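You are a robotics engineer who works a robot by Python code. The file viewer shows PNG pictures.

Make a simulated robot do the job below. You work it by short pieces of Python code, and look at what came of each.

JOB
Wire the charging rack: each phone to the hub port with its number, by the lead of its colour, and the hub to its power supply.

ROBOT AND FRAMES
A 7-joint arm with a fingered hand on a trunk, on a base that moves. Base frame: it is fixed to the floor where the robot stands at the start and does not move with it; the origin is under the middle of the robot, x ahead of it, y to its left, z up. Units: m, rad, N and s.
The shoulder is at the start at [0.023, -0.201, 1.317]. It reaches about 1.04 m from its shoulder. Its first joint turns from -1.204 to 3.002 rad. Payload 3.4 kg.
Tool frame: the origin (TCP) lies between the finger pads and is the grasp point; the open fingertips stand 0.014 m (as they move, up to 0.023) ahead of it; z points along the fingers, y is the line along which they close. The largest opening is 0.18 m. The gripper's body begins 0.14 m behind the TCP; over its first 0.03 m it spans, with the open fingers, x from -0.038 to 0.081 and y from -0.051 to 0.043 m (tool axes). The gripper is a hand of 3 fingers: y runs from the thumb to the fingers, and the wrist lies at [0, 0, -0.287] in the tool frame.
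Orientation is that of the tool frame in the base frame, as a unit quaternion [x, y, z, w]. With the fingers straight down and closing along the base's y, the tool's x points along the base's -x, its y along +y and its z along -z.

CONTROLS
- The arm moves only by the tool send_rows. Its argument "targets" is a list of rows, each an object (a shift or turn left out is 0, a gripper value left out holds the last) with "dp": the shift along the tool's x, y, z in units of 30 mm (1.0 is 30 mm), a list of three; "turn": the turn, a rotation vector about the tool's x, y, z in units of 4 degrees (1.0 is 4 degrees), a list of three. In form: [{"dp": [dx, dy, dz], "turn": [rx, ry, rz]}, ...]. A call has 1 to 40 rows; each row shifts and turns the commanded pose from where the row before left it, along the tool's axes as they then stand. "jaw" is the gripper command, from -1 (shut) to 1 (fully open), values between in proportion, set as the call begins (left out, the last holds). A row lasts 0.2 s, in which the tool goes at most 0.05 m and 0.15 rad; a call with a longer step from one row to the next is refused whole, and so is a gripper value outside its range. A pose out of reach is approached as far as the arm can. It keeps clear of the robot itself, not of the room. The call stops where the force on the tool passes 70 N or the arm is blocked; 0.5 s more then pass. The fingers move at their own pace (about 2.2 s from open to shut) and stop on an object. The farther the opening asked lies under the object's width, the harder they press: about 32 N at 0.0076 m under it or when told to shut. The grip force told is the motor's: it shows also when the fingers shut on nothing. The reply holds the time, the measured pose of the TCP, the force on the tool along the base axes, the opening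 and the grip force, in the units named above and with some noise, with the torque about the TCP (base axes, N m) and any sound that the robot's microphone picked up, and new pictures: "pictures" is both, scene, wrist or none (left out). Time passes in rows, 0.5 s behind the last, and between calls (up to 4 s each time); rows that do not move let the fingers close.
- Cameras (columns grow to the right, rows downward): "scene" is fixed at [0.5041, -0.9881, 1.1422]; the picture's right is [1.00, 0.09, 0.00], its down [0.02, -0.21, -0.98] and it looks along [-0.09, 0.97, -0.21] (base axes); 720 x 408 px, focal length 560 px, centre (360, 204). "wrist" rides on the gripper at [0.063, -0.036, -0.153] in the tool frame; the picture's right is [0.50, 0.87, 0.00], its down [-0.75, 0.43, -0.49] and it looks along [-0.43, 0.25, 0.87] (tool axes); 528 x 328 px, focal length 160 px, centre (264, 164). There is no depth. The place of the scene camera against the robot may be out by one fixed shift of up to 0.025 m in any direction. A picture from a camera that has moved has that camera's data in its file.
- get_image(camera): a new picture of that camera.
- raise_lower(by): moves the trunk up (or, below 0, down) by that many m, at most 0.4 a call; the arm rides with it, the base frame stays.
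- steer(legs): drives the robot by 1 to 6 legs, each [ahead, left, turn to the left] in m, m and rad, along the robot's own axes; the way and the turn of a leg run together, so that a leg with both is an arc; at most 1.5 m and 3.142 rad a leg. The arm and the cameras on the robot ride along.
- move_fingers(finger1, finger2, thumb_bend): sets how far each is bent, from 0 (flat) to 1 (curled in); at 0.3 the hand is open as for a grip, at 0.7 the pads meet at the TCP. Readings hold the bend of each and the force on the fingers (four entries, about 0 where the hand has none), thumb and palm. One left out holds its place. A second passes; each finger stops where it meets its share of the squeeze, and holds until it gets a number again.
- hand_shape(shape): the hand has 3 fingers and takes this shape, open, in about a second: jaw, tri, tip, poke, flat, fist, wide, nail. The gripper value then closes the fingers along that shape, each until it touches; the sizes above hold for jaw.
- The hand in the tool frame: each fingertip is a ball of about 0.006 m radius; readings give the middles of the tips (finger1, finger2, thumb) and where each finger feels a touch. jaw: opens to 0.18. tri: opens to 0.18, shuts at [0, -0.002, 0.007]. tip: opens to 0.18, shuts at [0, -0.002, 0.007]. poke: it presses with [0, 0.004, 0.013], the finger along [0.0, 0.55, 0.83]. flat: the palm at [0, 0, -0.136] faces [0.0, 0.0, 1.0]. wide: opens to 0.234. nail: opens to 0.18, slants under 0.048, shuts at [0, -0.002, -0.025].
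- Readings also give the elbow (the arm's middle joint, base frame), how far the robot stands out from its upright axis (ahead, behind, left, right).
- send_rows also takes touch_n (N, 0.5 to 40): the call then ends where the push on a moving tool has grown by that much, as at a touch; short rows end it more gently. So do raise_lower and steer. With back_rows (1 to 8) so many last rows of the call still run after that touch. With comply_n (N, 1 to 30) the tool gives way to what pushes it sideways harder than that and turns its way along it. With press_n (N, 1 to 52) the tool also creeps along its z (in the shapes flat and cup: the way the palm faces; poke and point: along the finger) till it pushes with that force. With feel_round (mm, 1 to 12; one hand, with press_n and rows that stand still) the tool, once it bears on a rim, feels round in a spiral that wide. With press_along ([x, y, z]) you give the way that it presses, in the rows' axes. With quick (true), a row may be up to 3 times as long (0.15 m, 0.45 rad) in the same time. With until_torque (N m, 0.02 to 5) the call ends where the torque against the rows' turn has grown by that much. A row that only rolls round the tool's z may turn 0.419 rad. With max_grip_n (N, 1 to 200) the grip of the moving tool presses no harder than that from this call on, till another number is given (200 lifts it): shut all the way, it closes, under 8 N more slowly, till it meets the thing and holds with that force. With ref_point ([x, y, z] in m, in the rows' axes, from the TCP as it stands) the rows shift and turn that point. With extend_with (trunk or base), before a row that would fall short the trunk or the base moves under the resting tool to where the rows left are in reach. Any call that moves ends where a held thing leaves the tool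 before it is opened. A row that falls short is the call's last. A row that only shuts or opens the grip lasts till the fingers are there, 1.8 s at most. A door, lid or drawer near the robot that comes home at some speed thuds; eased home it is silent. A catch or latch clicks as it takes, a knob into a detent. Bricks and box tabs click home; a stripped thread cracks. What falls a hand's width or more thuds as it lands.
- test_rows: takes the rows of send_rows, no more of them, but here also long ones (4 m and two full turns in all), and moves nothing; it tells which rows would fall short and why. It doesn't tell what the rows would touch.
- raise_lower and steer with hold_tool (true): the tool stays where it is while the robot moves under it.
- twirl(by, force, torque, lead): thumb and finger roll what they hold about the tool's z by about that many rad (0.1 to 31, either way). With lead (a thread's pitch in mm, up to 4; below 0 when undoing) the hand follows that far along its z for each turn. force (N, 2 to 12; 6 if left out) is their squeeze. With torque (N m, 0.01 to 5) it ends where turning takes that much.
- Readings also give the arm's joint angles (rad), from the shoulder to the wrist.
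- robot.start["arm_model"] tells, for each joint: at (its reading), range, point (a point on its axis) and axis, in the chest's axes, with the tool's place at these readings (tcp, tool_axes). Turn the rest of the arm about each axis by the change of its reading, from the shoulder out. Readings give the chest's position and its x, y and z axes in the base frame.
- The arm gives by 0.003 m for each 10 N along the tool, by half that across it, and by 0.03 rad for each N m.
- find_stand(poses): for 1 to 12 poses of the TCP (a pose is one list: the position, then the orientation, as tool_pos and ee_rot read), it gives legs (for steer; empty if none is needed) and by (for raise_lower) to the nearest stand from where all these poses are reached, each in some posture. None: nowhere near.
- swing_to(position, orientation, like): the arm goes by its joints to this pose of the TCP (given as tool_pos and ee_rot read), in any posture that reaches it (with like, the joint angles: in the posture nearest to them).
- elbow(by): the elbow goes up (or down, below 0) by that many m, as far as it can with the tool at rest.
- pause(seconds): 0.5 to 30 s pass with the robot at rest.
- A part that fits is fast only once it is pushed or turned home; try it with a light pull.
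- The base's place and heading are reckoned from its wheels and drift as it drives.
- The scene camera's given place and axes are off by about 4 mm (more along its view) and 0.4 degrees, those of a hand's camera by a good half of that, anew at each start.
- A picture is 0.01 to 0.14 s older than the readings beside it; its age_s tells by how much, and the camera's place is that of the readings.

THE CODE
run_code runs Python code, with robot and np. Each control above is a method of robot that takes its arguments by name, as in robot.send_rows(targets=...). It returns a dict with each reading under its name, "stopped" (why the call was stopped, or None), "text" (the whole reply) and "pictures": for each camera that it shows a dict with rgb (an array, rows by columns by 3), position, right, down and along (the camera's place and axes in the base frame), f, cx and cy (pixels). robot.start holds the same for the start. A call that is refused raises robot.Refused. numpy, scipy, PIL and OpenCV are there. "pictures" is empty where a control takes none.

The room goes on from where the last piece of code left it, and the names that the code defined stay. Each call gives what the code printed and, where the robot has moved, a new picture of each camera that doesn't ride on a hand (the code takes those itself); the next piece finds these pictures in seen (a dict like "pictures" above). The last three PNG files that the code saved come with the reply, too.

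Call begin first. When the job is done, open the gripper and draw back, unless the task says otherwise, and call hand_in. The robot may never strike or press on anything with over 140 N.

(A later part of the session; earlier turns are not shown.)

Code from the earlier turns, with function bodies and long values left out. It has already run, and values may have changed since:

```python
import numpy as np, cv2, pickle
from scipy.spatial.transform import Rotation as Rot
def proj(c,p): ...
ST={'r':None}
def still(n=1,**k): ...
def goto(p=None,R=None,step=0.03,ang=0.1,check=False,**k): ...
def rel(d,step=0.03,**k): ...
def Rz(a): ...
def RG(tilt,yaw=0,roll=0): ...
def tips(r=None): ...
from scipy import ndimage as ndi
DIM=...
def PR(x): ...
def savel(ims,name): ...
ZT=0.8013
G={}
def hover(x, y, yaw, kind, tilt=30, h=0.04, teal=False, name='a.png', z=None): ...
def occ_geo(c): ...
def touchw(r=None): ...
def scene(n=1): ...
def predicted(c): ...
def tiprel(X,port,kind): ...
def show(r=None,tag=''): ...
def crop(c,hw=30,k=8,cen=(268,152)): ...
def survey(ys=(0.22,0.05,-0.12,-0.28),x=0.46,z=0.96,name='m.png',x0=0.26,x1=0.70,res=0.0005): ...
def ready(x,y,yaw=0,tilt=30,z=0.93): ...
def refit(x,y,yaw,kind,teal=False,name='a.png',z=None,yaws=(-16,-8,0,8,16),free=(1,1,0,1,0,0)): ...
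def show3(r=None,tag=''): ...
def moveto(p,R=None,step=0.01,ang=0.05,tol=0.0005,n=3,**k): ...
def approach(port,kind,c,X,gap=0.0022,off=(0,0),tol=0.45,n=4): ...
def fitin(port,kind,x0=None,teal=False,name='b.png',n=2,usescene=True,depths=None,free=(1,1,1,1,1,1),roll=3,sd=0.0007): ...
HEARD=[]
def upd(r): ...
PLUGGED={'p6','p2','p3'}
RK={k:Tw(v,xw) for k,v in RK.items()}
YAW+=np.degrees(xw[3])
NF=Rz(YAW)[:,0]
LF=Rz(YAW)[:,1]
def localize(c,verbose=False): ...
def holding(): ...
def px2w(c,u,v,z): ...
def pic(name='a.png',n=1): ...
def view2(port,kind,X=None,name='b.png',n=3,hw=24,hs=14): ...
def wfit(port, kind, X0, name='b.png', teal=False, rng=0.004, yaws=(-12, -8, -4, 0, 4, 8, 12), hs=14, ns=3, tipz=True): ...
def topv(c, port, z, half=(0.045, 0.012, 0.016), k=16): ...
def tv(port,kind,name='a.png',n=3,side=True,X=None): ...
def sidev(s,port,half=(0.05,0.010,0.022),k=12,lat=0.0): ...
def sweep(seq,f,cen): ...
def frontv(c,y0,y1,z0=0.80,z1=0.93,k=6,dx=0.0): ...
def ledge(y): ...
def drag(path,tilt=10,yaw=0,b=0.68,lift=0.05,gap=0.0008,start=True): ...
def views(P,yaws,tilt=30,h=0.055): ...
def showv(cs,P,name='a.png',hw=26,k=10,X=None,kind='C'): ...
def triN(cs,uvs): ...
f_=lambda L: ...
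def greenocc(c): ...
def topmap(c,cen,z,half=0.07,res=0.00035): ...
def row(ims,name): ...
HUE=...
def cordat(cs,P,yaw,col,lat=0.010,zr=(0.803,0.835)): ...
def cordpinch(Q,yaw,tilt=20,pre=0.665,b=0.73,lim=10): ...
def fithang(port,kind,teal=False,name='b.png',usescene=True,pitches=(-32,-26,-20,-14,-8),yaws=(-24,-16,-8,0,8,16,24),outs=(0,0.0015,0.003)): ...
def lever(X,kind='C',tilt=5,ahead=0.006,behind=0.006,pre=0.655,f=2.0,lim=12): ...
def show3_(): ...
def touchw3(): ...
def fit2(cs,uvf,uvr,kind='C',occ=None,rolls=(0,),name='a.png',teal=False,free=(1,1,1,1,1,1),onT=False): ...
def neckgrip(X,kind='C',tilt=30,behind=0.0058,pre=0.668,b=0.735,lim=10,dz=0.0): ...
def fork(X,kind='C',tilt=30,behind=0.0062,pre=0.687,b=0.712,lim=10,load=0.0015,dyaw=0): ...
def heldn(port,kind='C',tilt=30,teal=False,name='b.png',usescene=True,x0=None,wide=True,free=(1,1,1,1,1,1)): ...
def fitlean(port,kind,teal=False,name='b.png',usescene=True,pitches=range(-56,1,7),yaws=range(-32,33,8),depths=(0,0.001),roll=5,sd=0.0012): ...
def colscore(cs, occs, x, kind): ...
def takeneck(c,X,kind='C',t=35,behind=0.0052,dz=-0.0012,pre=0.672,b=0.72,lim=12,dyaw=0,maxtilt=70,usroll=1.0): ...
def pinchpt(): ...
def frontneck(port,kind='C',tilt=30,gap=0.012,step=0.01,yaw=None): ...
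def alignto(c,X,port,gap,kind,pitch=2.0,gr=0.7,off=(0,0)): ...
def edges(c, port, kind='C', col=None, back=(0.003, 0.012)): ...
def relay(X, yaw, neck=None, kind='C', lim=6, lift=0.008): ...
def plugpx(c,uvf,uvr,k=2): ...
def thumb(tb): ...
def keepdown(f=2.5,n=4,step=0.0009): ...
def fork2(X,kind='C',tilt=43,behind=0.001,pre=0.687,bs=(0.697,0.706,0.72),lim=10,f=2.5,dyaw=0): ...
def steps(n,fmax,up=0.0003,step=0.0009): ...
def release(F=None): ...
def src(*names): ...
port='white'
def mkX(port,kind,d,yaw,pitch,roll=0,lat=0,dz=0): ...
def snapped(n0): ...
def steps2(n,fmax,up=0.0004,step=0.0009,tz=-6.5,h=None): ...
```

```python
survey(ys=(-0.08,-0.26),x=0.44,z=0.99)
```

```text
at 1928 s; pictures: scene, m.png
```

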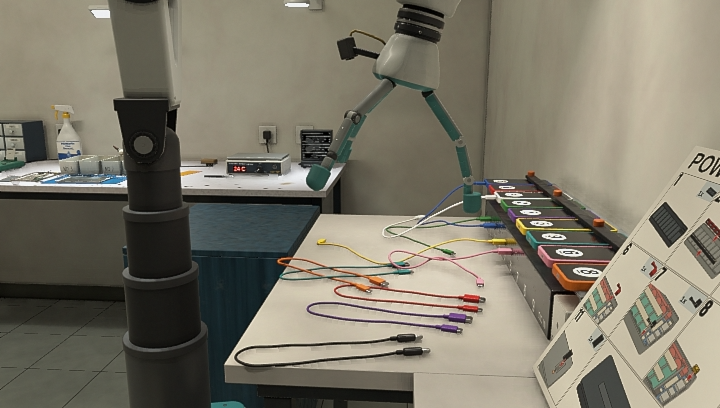

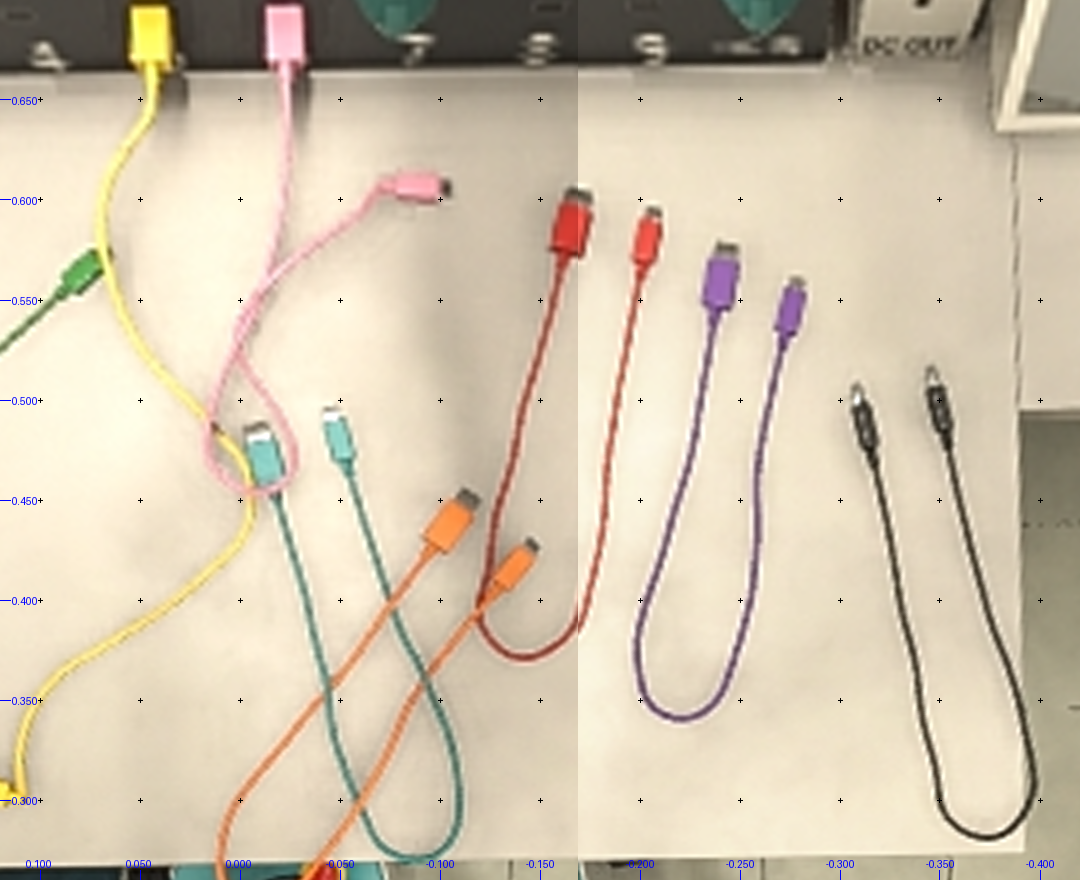

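```python
goto(np.array([0.46,0.02,1.0]),step=0.04)
ready(0.52,0.06,yaw=-40,tilt=30,z=0.97)
G['col']='green'
X=hover(0.565,0.078,-50,'C',h=0.05)
show(); c=pic('b.png')
```

```text
plug [  0.5695   0.0718   0.8042 -49.3698   0.       0.    ] rms 0.49 mid [0.563  0.0794 0.8042] joints [1.424, 0.304, -1.988, 1.759, 1.082, -1.627, -0.433]
 F [-0.1, -0.26, 0.33] ff [0.0, 0.0] tips [ 24.7  13.3   8.  -25.2  14.6   7.8] mid 561.9 81.5 h43.5 tch [nan nan nan nan nan nan]
at 1941 s; pictures: scene, a.png, b.png
```

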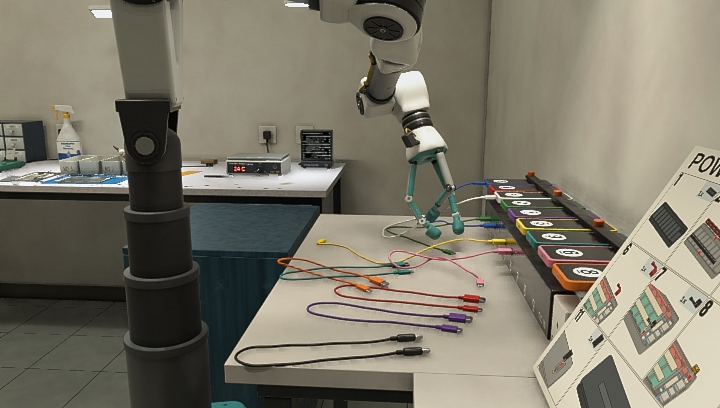

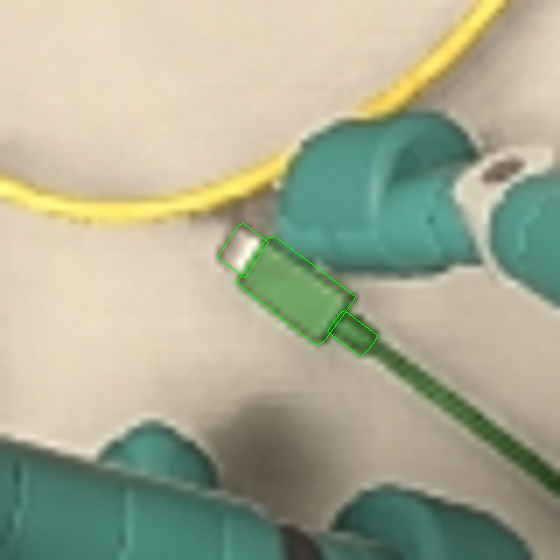

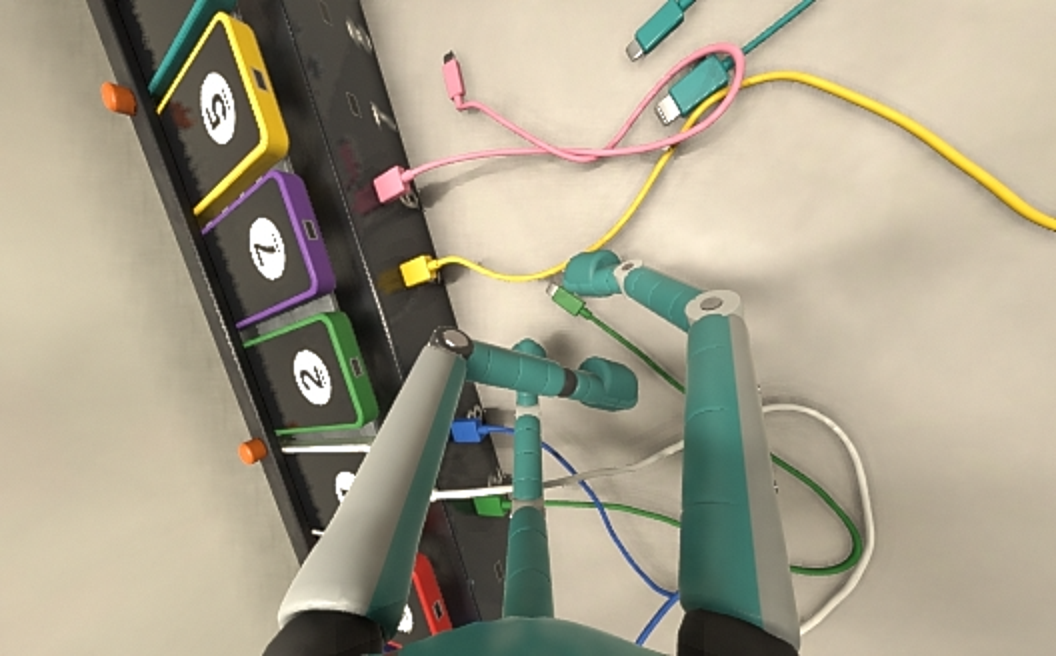

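```python
def liftcheck(d=(0,0,0.012),name='b.png'):
    rel(np.array(d,float),step=0.003); show(wait(),'lift')
    c=look(1); s=scene(1); uv=proj(s,tips()[:2].mean(0))
    savel([crop(c,28,9),crop(s,28,9,cen=tuple(int(v) for v in uv))],name)
rel([0,0,0.025]); thumb(0.05)
fork2(X)
savel([crop(G['pre'],28,7),crop(G['c0'],28,7),crop(G['c1'],28,7)],'a.png')
liftcheck((-0.004,0.005,0.012))
```

```text
table F [0.16, 0.11, 2.82] ff [1.8, 0.7] tips [ 8.9  4.8  7.  -9.1  5.6  6.5] mid 554.4 89.4 h5.9 tch [ 3. -1. -8.  1. -4. -7.]  
!! stopped in row 1: the held thing left the tool; the commanded pose is now the measured one
b0.697 F [0.88, 0.86, 4.41] ff [3.5, 2.1] tips [ 7.1  3.1  7.7 -7.9  1.7  7.7] mid 557.0 88.2 h6.8 tch [ 4.  0. -7. -3. -4. -7.]  
b0.706 F [-0.17, 1.81, 6.01] ff [3.4, 5.6] tips [ 6.4  2.8  7.8 -6.   2.8  7.5] mid 556.1 87.5 h7.9 tch [ 5.  0. -5. -2. -2. -6.]  
closed F [-0.86, -0.35, 1.94] ff [2.8, 2.2] tips [ 2.9  1.4  5.9 -8.8  1.5  7. ] mid 558.5 88.1 h7.2 tch [ 3.  0. -5. -3. -2. -4.]  
!! stopped in row 5: the held thing left the tool; the commanded pose is now the measured one
lift F [-0.18, -0.01, 0.26] ff [0.0, 0.0] tips [ 0.5 -0.3  3.9 -7.7  3.1  7.4] mid 556.9 91.7 h14.4 tch [nan nan nan nan nan nan]
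at 1974 s; pictures: scene, a.png, b.png
```

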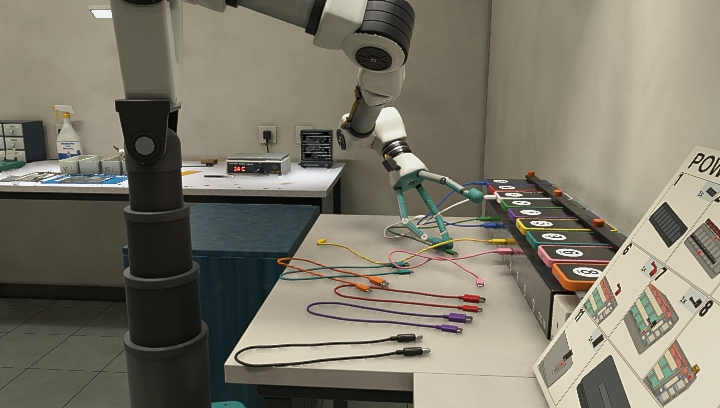

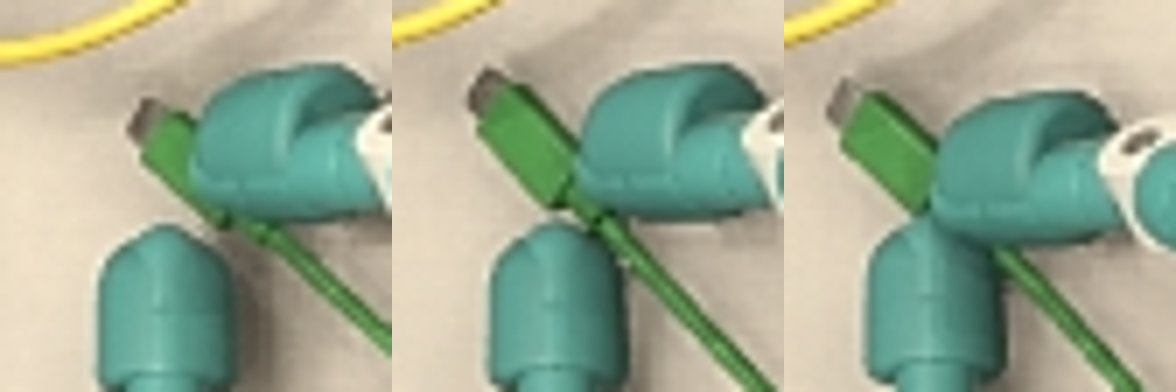

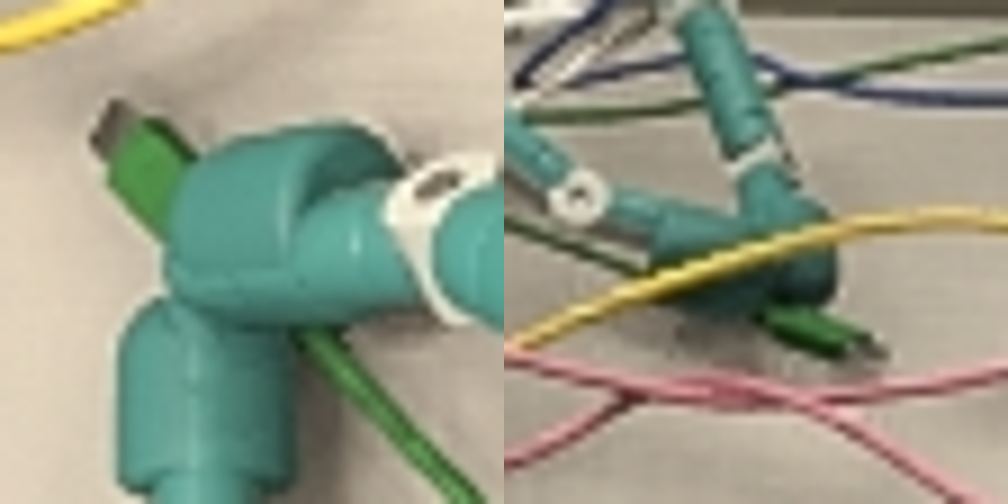

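```python
def open2(b=0.6): return upd(robot.move_fingers(finger1=b,finger2=b))
def hover43(x,y,yaw,kind,tilt=43,h=0.04,teal=False,name='a.png',z=None,yaws=(-16,-8,0,8,16),step=0.02):
    R=RG(tilt,yaw);T=np.array([x,y,ZT+h])+Rz(yaw)@np.array([-0.012-0.35*h,-0.22*h,0])
    goto(T-R@np.array([0,0.0025,0.0065]),R,step=step,ang=0.07);still(2)
    return refit(x,y,yaw,kind,teal=teal,name=name,z=z,yaws=yaws)
def keepdown(f=2.5,n=5,step=0.0009):
    for i in range(n):
        r=wait();F=r['mean force'][2]
        if f-0.2<=F<=f+1.3: break
        if F<f: rel([0,0,-step*min(2,max(0.7,(f-F)/1.2))],step=0.002)
        else: rel([0,0,min(0.0012,0.0003*(F-f))],step=0.002)
open2(); rel([0,0,0.015],step=0.005)
X=hover43(0.563,0.0794,-50,'C')
```

```text
plug [  0.5745   0.0707   0.8042 -51.5962   0.       0.    ] rms 0.36 mid [0.5683 0.0786 0.8042] joints [1.354, 0.124, -2.059, 1.679, 1.025, -1.812, -0.305]
at 1978 s; pictures: scene, a.png
```

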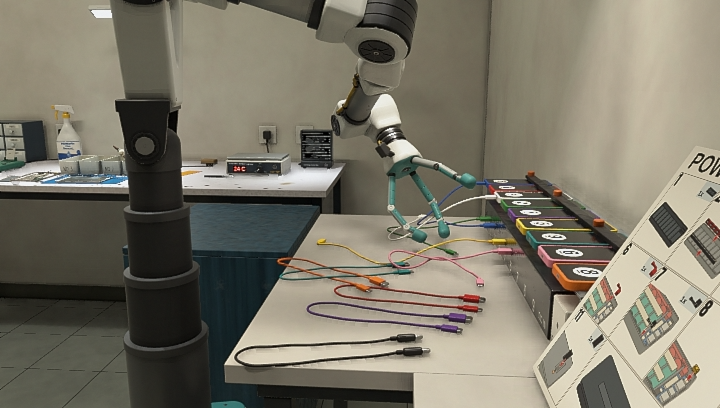

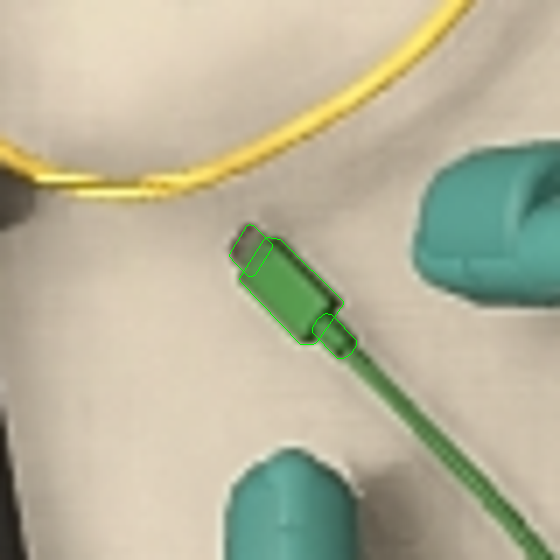

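```python
fork2(X,lim=11)
savel([crop(G['pre'],28,7),crop(G['c0'],28,7),crop(G['c1'],28,7)],'a.png')
if min(ST['r']['finger forces'][:2])>3.5: liftcheck((-0.003,0.004,0.012))
```

```text
table F [-0.28, -0.73, 3.75] ff [1.9, 1.9] tips [ 8.4  6.3  7.3 -8.5  6.3  7.2] mid 560.7 87.6 h5.9 tch [ 4. -0. -6.  1. -4. -7.]  
b0.697 F [-0.04, -0.35, 3.69] ff [2.1, 2.1] tips [ 5.5  5.7  7.2 -7.8  4.2  7.4] mid 561.6 89.2 h6.9 tch [ 4. -1. -6.  0. -4. -7.]  
b0.706 F [-0.71, 0.39, 3.09] ff [1.1, 0.7] tips [ 5.2  3.2  6.8 -5.4  1.6  8.8] mid 561.8 86.0 h6.6 tch [ 4. -0. -5. -3. -4. -3.]  
closed F [-0.49, -0.23, -0.14] ff [0.0, 0.0] tips [ 3.3 -0.5  4.7 -3.   1.1  5.1] mid 562.3 86.0 h9.0 tch [nan nan nan nan nan nan]
at 1998 s; pictures: scene, a.png
```

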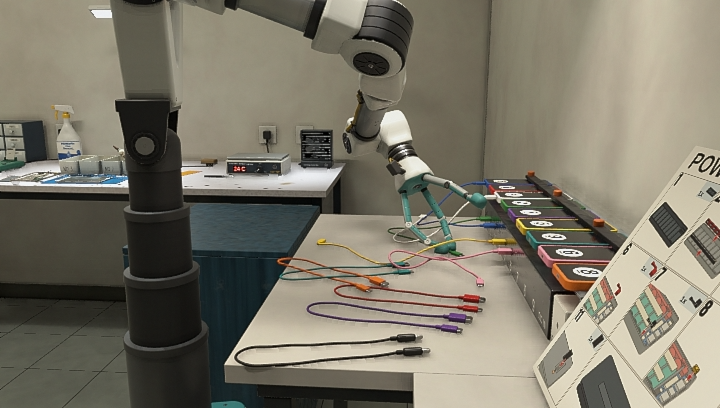

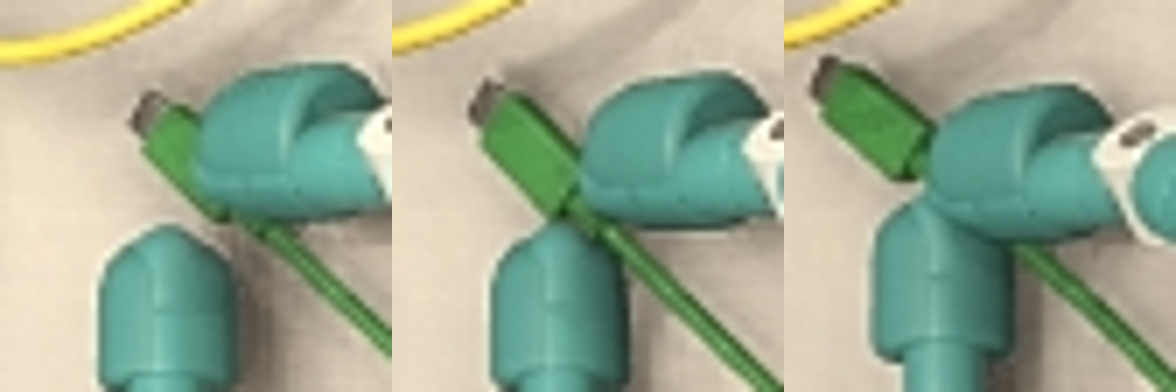

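```python
open2(); rel([0,0,0.015],step=0.005)
X=hover43(0.572,0.074,-52,'C')
```

```text
!! stopped in row 3: the held thing left the tool; the commanded pose is now the measured one
plug [  0.5843   0.0617   0.8042 -51.5943   0.       0.    ] rms 0.35 mid [0.578  0.0696 0.8042] joints [1.34, 0.126, -2.04, 1.637, 1.026, -1.824, -0.314]
at 2002 s; pictures: scene, a.png
```

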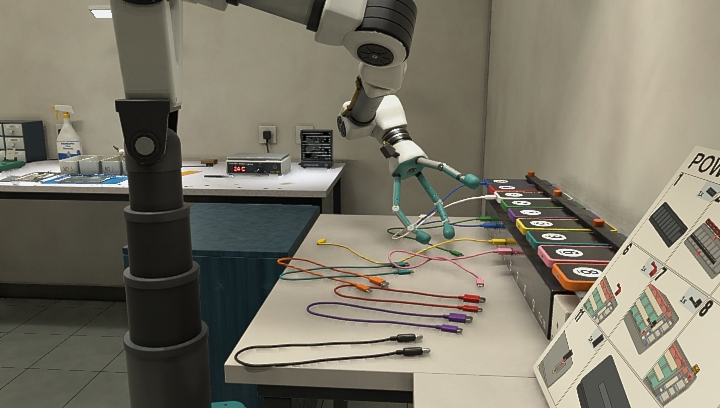

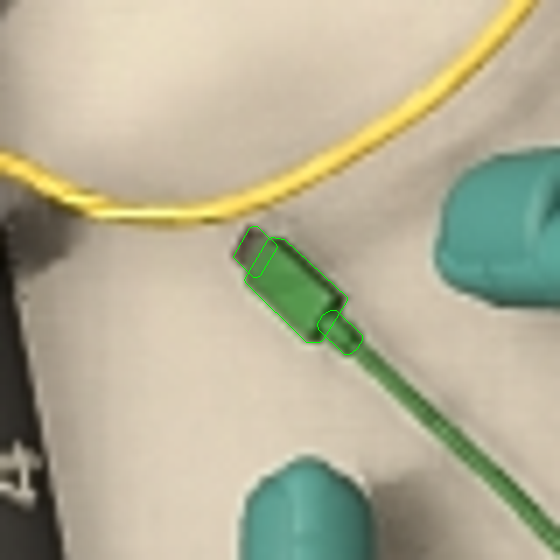

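```python
fork2(X,lim=11,behind=0.0052)
savel([crop(G['pre'],28,7),crop(G['c0'],28,7),crop(G['c1'],28,7)],'a.png')
print('along',(PR(X).T@(tips()[:2].mean(0)-X[:3])*1000).round(1))
if min(ST['r']['finger forces'][:2])>3.5: liftcheck((-0.008,0.010,0.007))
```

```text
table F [-0.65, 0.74, 3.05] ff [1.3, 1.7] tips [ 10.8   4.6   8.1 -10.3   4.5   8.3] mid 567.5 81.2 h7.1 tch [ 3. -1. -6.  0. -3. -7.]  
b0.697 F [0.09, -0.79, 3.45] ff [0.0, 2.7] tips [ 3.4  4.7  5.6 -7.1  4.9  7.3] mid 567.9 83.2 h6.4 tch [nan nan nan -1. -4. -7.]  
b0.706 F [0.4, 0.86, 3.02] ff [0.9, 2.3] tips [ 6.9  4.7  6.2 -3.8  2.4  7.2] mid 569.2 80.0 h5.4 tch [ 4. -1. -6.  0. -3. -7.]  
closed F [-0.02, 0.2, -0.07] ff [0.0, 0.0] tips [ 2.8  0.8  4.9 -3.5  0.9  4.5] mid 569.7 81.5 h8.2 tch [nan nan nan nan nan nan]  
along [-24.6   0.9   5.3]
at 2026 s; pictures: scene, a.png
```

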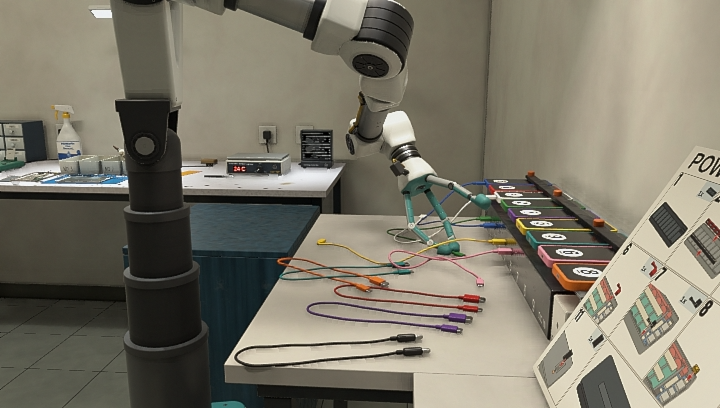

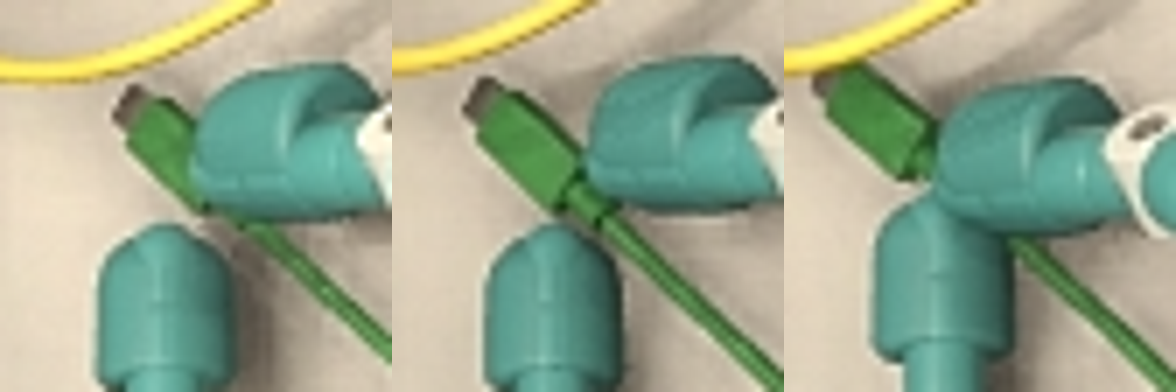

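```python
open2(); rel([0,0,0.015],step=0.005)
X=hover43(0.583,0.063,-52,'C')
```

```text
!! stopped in row 3: the held thing left the tool; the commanded pose is now the measured one
plug [  0.5827   0.0554   0.8042 -68.1069   0.       0.    ] rms 0.61 mid [0.5789 0.0648 0.8042] joints [1.34, 0.157, -2.028, 1.641, 1.009, -1.817, -0.344]
at 2030 s; pictures: scene, a.png
```

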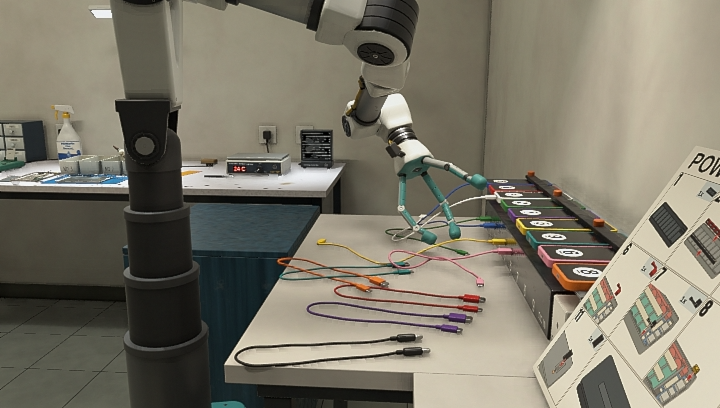

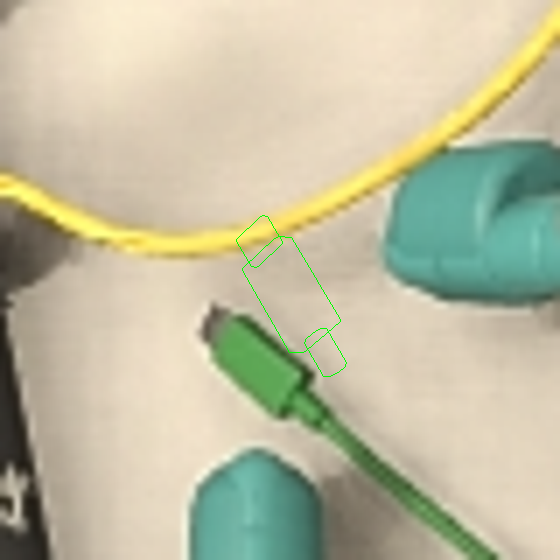

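```python
def locate(c,x,y,yaw,kind,col=None,half=0.045,dbg=False):
    col=col or G['col'];res=0.0005;z=ZT+DIM[kind]['H']*0.7
    a=np.arange(x-half,x+half,res);b=np.arange(y-half,y+half,res);A,B=np.meshgrid(a,b,indexing='ij')
    uv=proj(c,np.stack([A,B,np.full_like(A,z)],-1).reshape(-1,3)).reshape(A.shape+(2,)).astype(np.float32)
    rgb=c['rgb'].astype(np.float32);h=HUE[col](rgb).astype(np.float32)/(rgb.mean(-1)+20 if col not in('white','black') else 100)
    v=cv2.remap(h.astype(np.float32),uv[...,0],uv[...,1],cv2.INTER_LINEAR)
    if col=='teal': v=np.where(cv2.remap(occ_geo(c).astype(np.float32),uv[...,0],uv[...,1],cv2.INTER_LINEAR)>0.1,np.median(v),v)
    r=int(DIM[kind]['W']*0.36/res);ker=cv2.getStructuringElement(cv2.MORPH_ELLIPSE,(2*r+1,2*r+1));vo=cv2.morphologyEx(v.astype(np.float32),cv2.MORPH_OPEN,ker)
    bg=np.median(v);m=vo>bg+0.5*(vo.max()-bg);lab,n=ndi.label(m);best=None
    for i in range(1,n+1):
        P=np.stack([A[lab==i],B[lab==i]],1);mu=P.mean(0);ar=len(P)*res*res/(DIM[kind]['L']*DIM[kind]['W'])
        sc_=np.hypot(*(mu-[x,y]))/0.02+2*abs(np.log(ar))
        if best is None or sc_<best[0]: best=(sc_,mu,P,ar)
    _,mu,P,ar=best;w,V=np.linalg.eigh(np.cov(P.T));an=np.degrees(np.arctan2(V[1,1],V[0,1]));an=yaw+(an-yaw+90)%180-90
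    print('blob',mu.round(4),round(an,1),'area %.2f'%ar);return mu[0],mu[1],an
def hover43(x,y,yaw,kind,tilt=43,h=0.04,teal=False,name='a.png',z=None,yaws=(-16,-8,0,8,16),step=0.02,auto=True):
    R=RG(tilt,yaw);T=np.array([x,y,ZT+h])+Rz(yaw)@np.array([-0.012-0.35*h,-0.22*h,0])
    goto(T-R@np.array([0,0.0025,0.0065]),R,step=step,ang=0.07);still(2)
    if auto: x,y,yaw=locate(look(1),x,y,yaw,kind)
    return refit(x,y,yaw,kind,teal=teal,name=name,z=z,yaws=yaws)
x,y,yw=locate(look(1),0.583,0.063,-52,'C')
X=refit(x,y,yw,'C')
```

```text
blob [0.5884 0.0776] -47.5 area 1.29
plug [  0.5959   0.0697   0.8042 -48.7711   0.       0.    ] rms 0.32 mid [0.5892 0.0773 0.8042] joints [1.34, 0.157, -2.028, 1.641, 1.009, -1.817, -0.344]
at 2030 s; pictures: a.png
```

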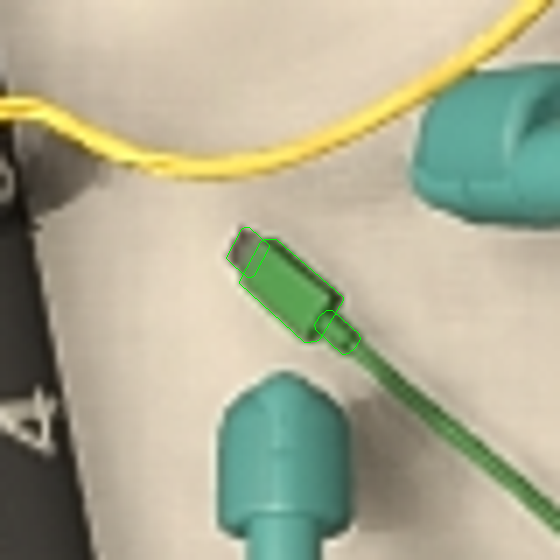

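```python
def fork3(X,kind='C',tilt=43,behind=0.006,pre=0.699,bs=(0.71,0.72),lim=11,f=2.0,dyaw=0):
    R=RG(tilt,X[3]+dyaw);T=X[:3]-PR(X)[:,0]*(DIM[kind]['L']+behind);T[2]=ZT+0.018
    pin=np.array([0,0.0035,0.0072])
    goto(T-R@pin+[0,0,0.012],R,step=0.012,ang=0.07,max_grip_n=lim);fing(pre);still(2)
    t=np.array(ST['r']['fingertips'])[:2].mean(0);pin=0.5*(pin+t)
    c=moveto(T-R@pin,R,step=0.004,tol=0.0005,n=3);G['pre']=c;show(tag='pre')
    rel([0,0,-0.014],step=0.0008,touch_n=1.0);keepdown(f,n=3);show(tag='table');G['c0']=look(1)
    al=lambda:(PR(X).T@(tips()[:2].mean(0)-X[:3])*1000).round(1)
    print('  along',al())
    for b in bs[:-1]:
        fing(b);keepdown(f*0.8,n=2);show(tag='b%.3f'%b)
    fing(bs[-1]);show(wait(),'closed');G['c1']=look(1);print('  along',al())
    savel([crop(G['pre'],28,7),crop(G['c0'],28,7),crop(G['c1'],28,7)],'a.png')
fork3(X)
if min(ST['r']['finger forces'][:2])>3.5: liftcheck((-0.008,0.010,0.007))
```

```text
pre F [-0.15, -0.22, -0.31] ff [0.1, 0.1] tips [ 6.8  4.7  7.2 -7.8  4.7  6.9] mid 578.4 88.2 h17.3 tch [nan nan nan nan nan nan]  
!! stopped in row 1: the held thing left the tool; the commanded pose is now the measured one
table F [-0.2, 0.8, 3.0] ff [0.7, 1.6] tips [ 7.2  5.6  6.7 -7.6  3.6  7.2] mid 578.7 89.1 h5.3 tch [ 3.  1. -4. -0. -4. -6.]  
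  along [-25.8  -0.2   2.4]
b0.710 F [-0.31, -0.24, 2.01] ff [6.4, 5.9] tips [ 5.5  2.   6.9 -4.   2.2  5.6] mid 578.0 87.6 h7.3 tch [ 2.  0. -3.  2. -4. -5.]  
closed F [-0.96, -0.08, 1.23] ff [1.6, 1.4] tips [ 5.7  1.9  5.6 -4.6  0.6  5.6] mid 578.2 87.9 h8.2 tch [ 3.  3. -4. -2. -3. -5.]  
  along [-25.3  -1.3   5.3]
at 2046 s; pictures: scene, a.png
```

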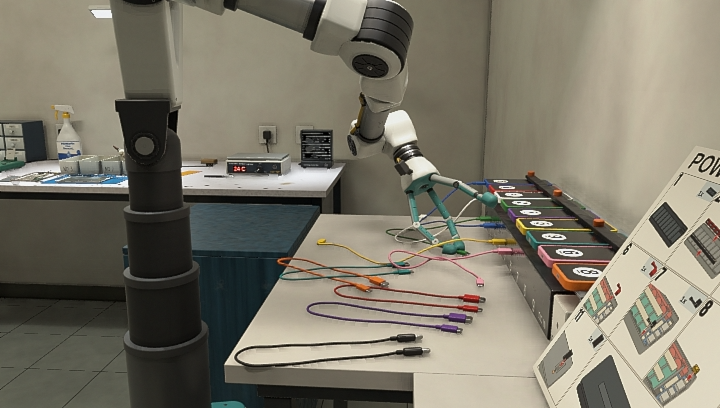

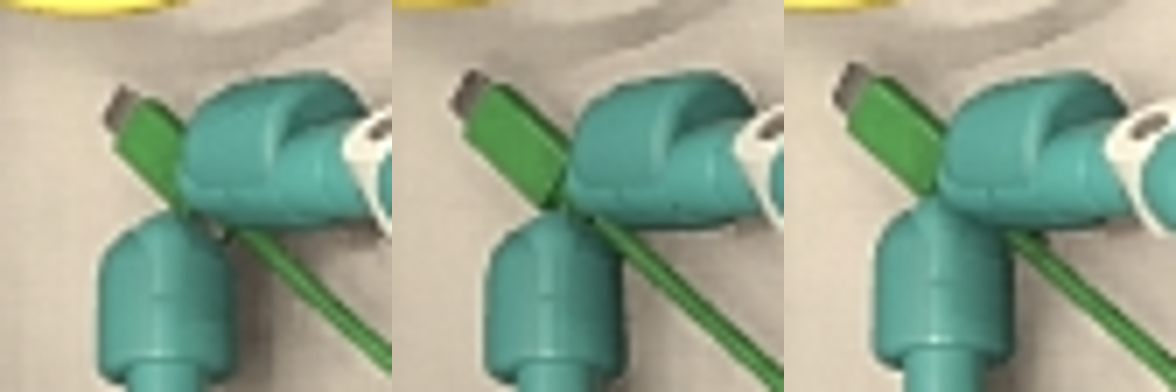

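```python
keepdown(2.0,n=2); show(tag='down')
fing(0.72); show(wait(),'again')
if min(ST['r']['finger forces'][:2])>3.5: liftcheck((-0.008,0.010,0.007))
```

```text
down F [-0.39, -0.58, 1.94] ff [2.4, 1.8] tips [ 6.4  1.6  6.  -4.6  0.6  5.6] mid 578.8 86.1 h8.0 tch [ 4.  2. -3. -1. -2. -5.]  
again F [-0.15, 0.31, 2.45] ff [6.2, 5.6] tips [ 4.8  1.2  5.3 -4.6  0.6  5.6] mid 579.2 86.5 h8.2 tch [ 4. -1. -5. -0. -2. -5.]  
lift F [0.07, -0.16, -0.06] ff [6.7, 5.8] tips [ 4.2  1.5  5.5 -4.8  2.1  6. ] mid 570.9 97.4 h12.7 tch [ 2. -1. -6.  1. -3. -5.]
at 2051 s; pictures: scene, b.png
```

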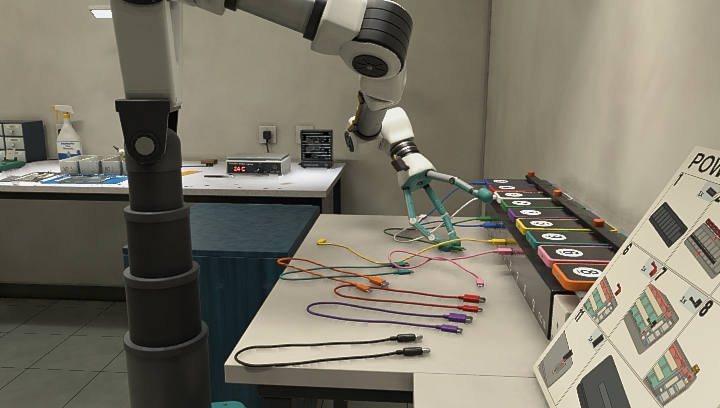

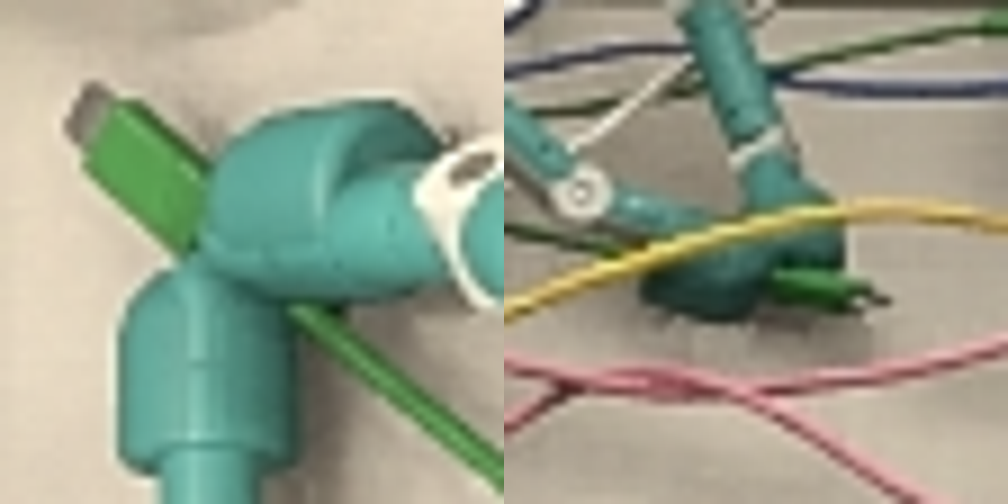

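```python
def x0fork(c,kind='C',tilt=43,low=0.0042):
    mid=c['p']+c['R']@c['tips'][:2].mean(0);Rh=c['R']@RG(tilt).T
    return np.r_[mid+Rh@[DIM[kind]['L']+0.0061,0,-low],Rot.from_matrix(Rh).as_euler('ZYX',degrees=True)]
port='green'
rel([0,0,0.04],step=0.012)
R=RG(43,YAW)
goto(np.array([0.585,0.083,0.903])-R@pinchpt(),R,step=0.015,ang=0.07); show(tag='mid'); holding()
frontneck(port,tilt=43,gap=0.012,step=0.015); holding()
c=localize(look(2)); c,X=heldn(port,tilt=43,x0=x0fork(c))
```

```text
mid F [-0.3, 0.5, -0.5] ff [6.4, 5.9] tips [ 4.2  1.5  5.5 -4.8  2.1  6. ] mid 586.5 82.4 h101.8 tch [ 2.  1. -6.  3. -2. -6.]  
front F [-0.3, 0.03, -0.13] ff [6.5, 5.8] tips [ 4.2  1.5  5.5 -4.8  2.1  6. ] mid 619.3 83.2 h102.8 tch [ 3.  1. -6.  3. -2. -5.]  
heldn tip [-8.7  1.5  2. ] [ 1.9 -5.8 -1.8] rms 0.40 pinch [-28.4   0.2   2.4]
at 2057 s; pictures: scene, b.png
```

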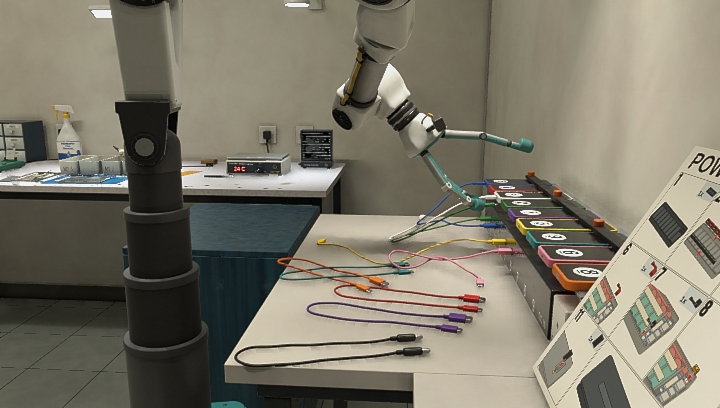

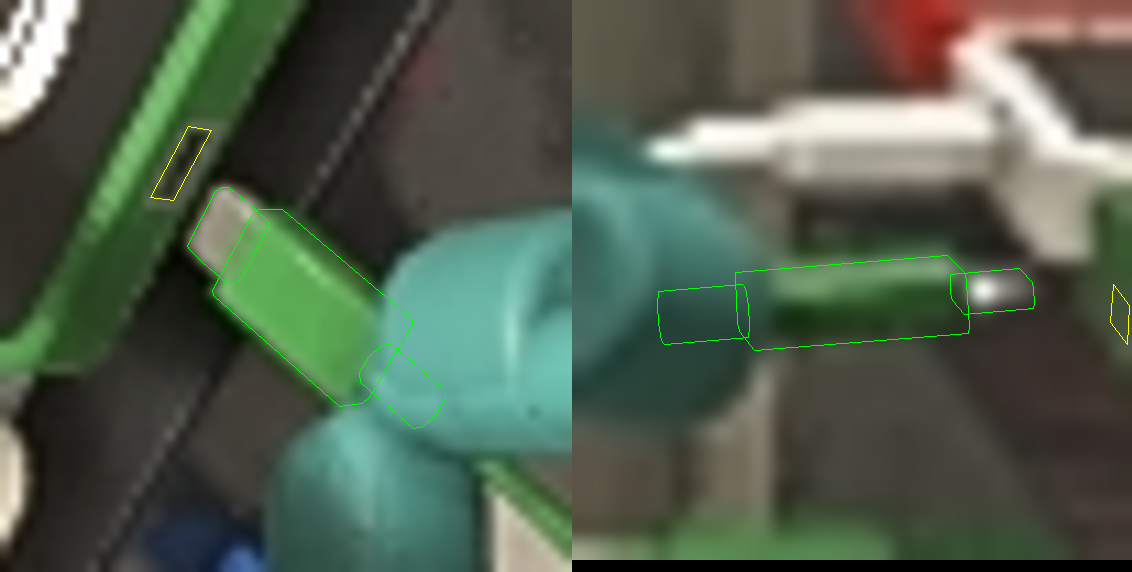

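```python
def entry(port,c,X,kind='C',pitch=1.0,f=3.2,teal=False,usescene=True):
    alignto(c,X,port,0.004,kind,pitch=pitch);holding()
    c=localize(look(2)); c,X=heldn(port,kind=kind,tilt=43,x0=predicted(c),teal=teal,usescene=usescene)
    c,X=approach(port,kind,c,X,gap=0.0024,tol=0.45,n=3);e=tiprel(X,port,kind)/1000
    rel(-LF*e[1]*0.6+[0,0,-e[2]*0.6]+NF*0.0005,step=0.001)
    rel(NF*0.0055,step=0.0005,touch_n=1.3); show(wait(),'touch')
    steps(5,f,up=0.0003)
    c=tv(port,kind); print('pred',tiprel(predicted(c),port,kind).round(1));return c,X
X[4]=-5
c,X=entry(port,c,X)
```

```text
heldn tip [-4.9 -0.8  0.6] [ 0.8 -0.5  1.8] rms 0.36 pinch [-27.9   0.4   2.4]
appr [-2.1 -0.1 -0.1]
touch F [-0.14, 0.21, 0.01] ff [6.4, 5.9] tips [ 5.4  3.2  6.3 -5.7  3.   5.6] mid 628.4 81.4 h101.7 tch [ 2.  2. -5.  3. -2. -6.]  
p0 F [-0.1, -0.35, 0.13] ff [6.4, 5.8] tips [ 5.4  3.2  6.3 -5.7  3.   5.6] mid 628.4 81.5 h101.7 tch [ 3.  2. -4.  3. -3. -5.]  
p1 F [-1.71, 0.0, 0.03] ff [6.7, 6.0] tips [ 5.2  3.3  6.5 -5.7  3.   5.6] mid 628.5 80.7 h102.6 tch [ 3.  1. -5.  2. -2. -6.]  
p2 F [-2.61, -0.41, -0.44] ff [7.0, 5.8] tips [ 4.7  4.3  7.3 -4.9  3.8  5.9] mid 628.0 81.5 h101.9 tch [ 2.  1. -3.  2. -2. -5.]  
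p3 F [-4.12, 0.19, 0.19] ff [7.3, 6.5] tips [ 4.7  4.3  7.3 -5.3  5.   6.9] mid 629.5 81.3 h102.0 tch [ 3.  2. -4.  3. -2. -5.]  
pred [ 2.6 -0.5  0.7]
at 2066 s; pictures: scene, b.png, a.png
```

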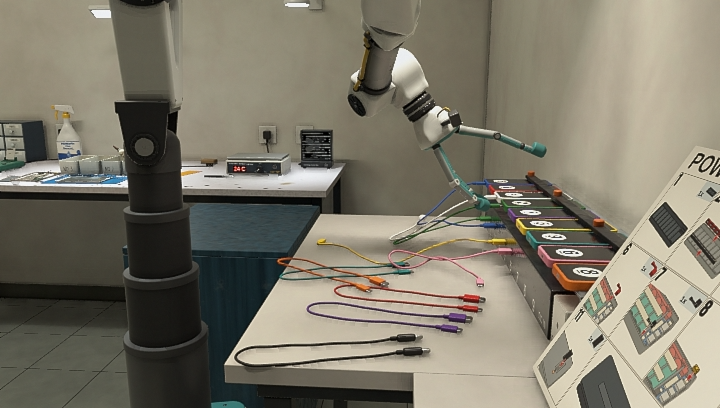

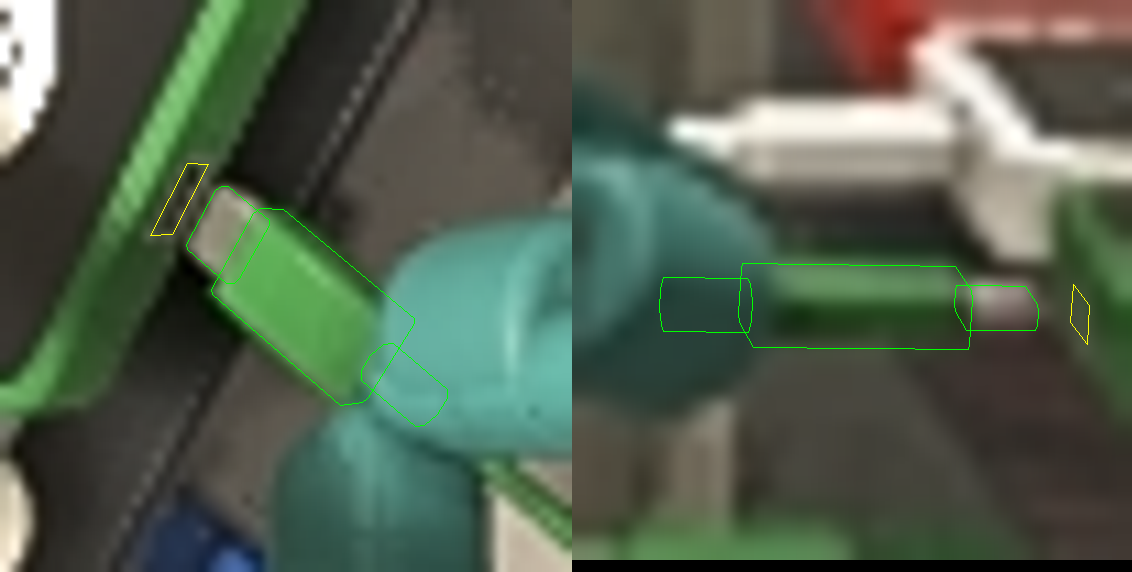

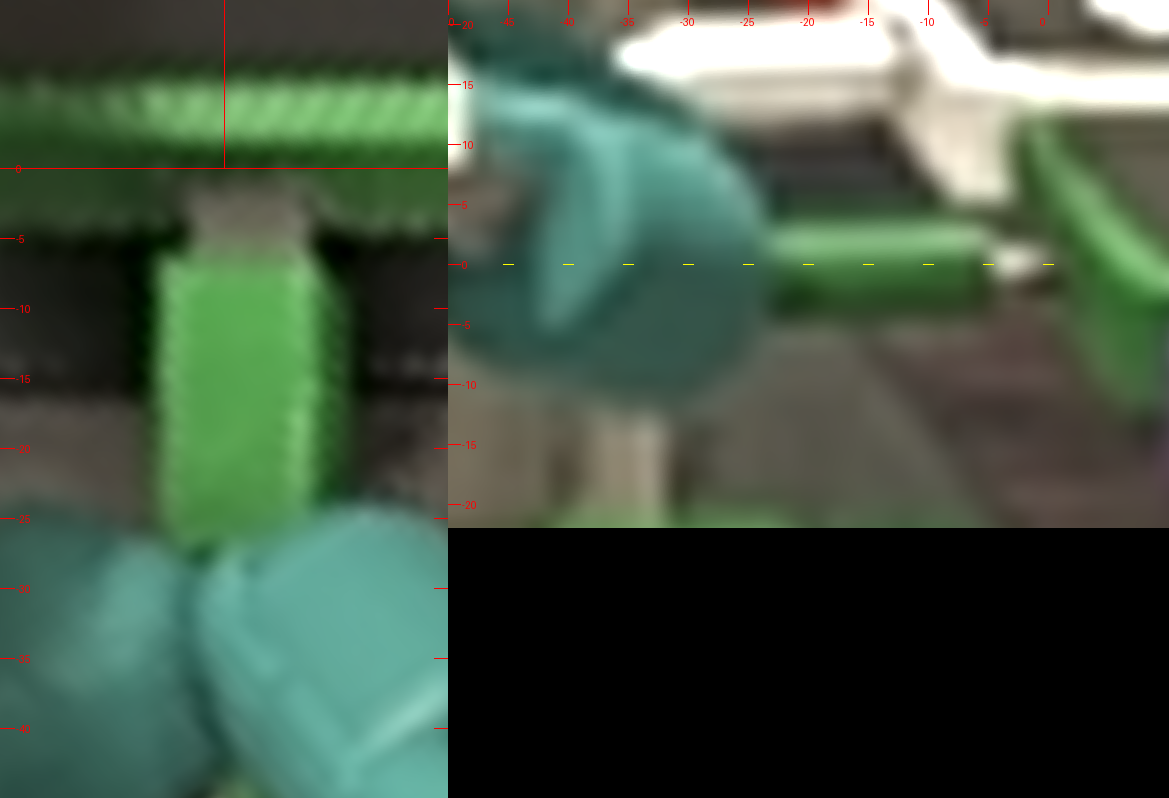

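```python
c,X=fitin(port,'C',mkX(port,'C',0.0005,1,-1,lat=-0.0005),sd=0.0015)
rel(LF*0.0006,step=0.001)
ok=steps2(5,6.3,up=0.0003,h=RK[port][2]+0.0035)
c,X=fitin(port,'C',mkX(port,'C',0.0015,1,-1),sd=0.001)
c=tv(port,'C')
```

```text
fit [ 0.6 -1.2 -0.1] rms 0.37 tip [ 0.7 -0.5 -0.4]
q0 F [-4.79, -0.16, -0.18] ff [8.1, 6.3] tips [ 5.3  4.8  7.1 -5.3  5.   6.9] mid 629.2 82.5 h100.5 tch [ 2.  1. -5.  2. -2. -5.]  
q1 F [-5.64, -0.38, -0.11] ff [8.0, 6.4] tips [ 5.7  5.7  6.7 -5.3  5.   6.9] mid 630.1 83.0 h100.7 tch [ 4.  2. -5.  1. -3. -5.]  
q2 F [-5.13, -0.55, 0.02] ff [7.9, 6.2] tips [ 5.7  5.7  6.7 -5.3  5.   6.9] mid 630.1 83.0 h100.7 tch [ 5.  1. -4.  1. -2. -6.]  
q3 F [-6.34, -0.66, 0.09] ff [8.4, 6.1] tips [ 5.7  5.7  6.7 -4.7  5.3  7.8] mid 630.7 81.4 h101.0 tch [ 4.  1. -5.  1. -2. -5.]  
fit [ 1.   1.5 -1. ] rms 0.37 tip [ 1.  -0.1 -0.8]
at 2070 s; pictures: scene, b.png, a.png
```

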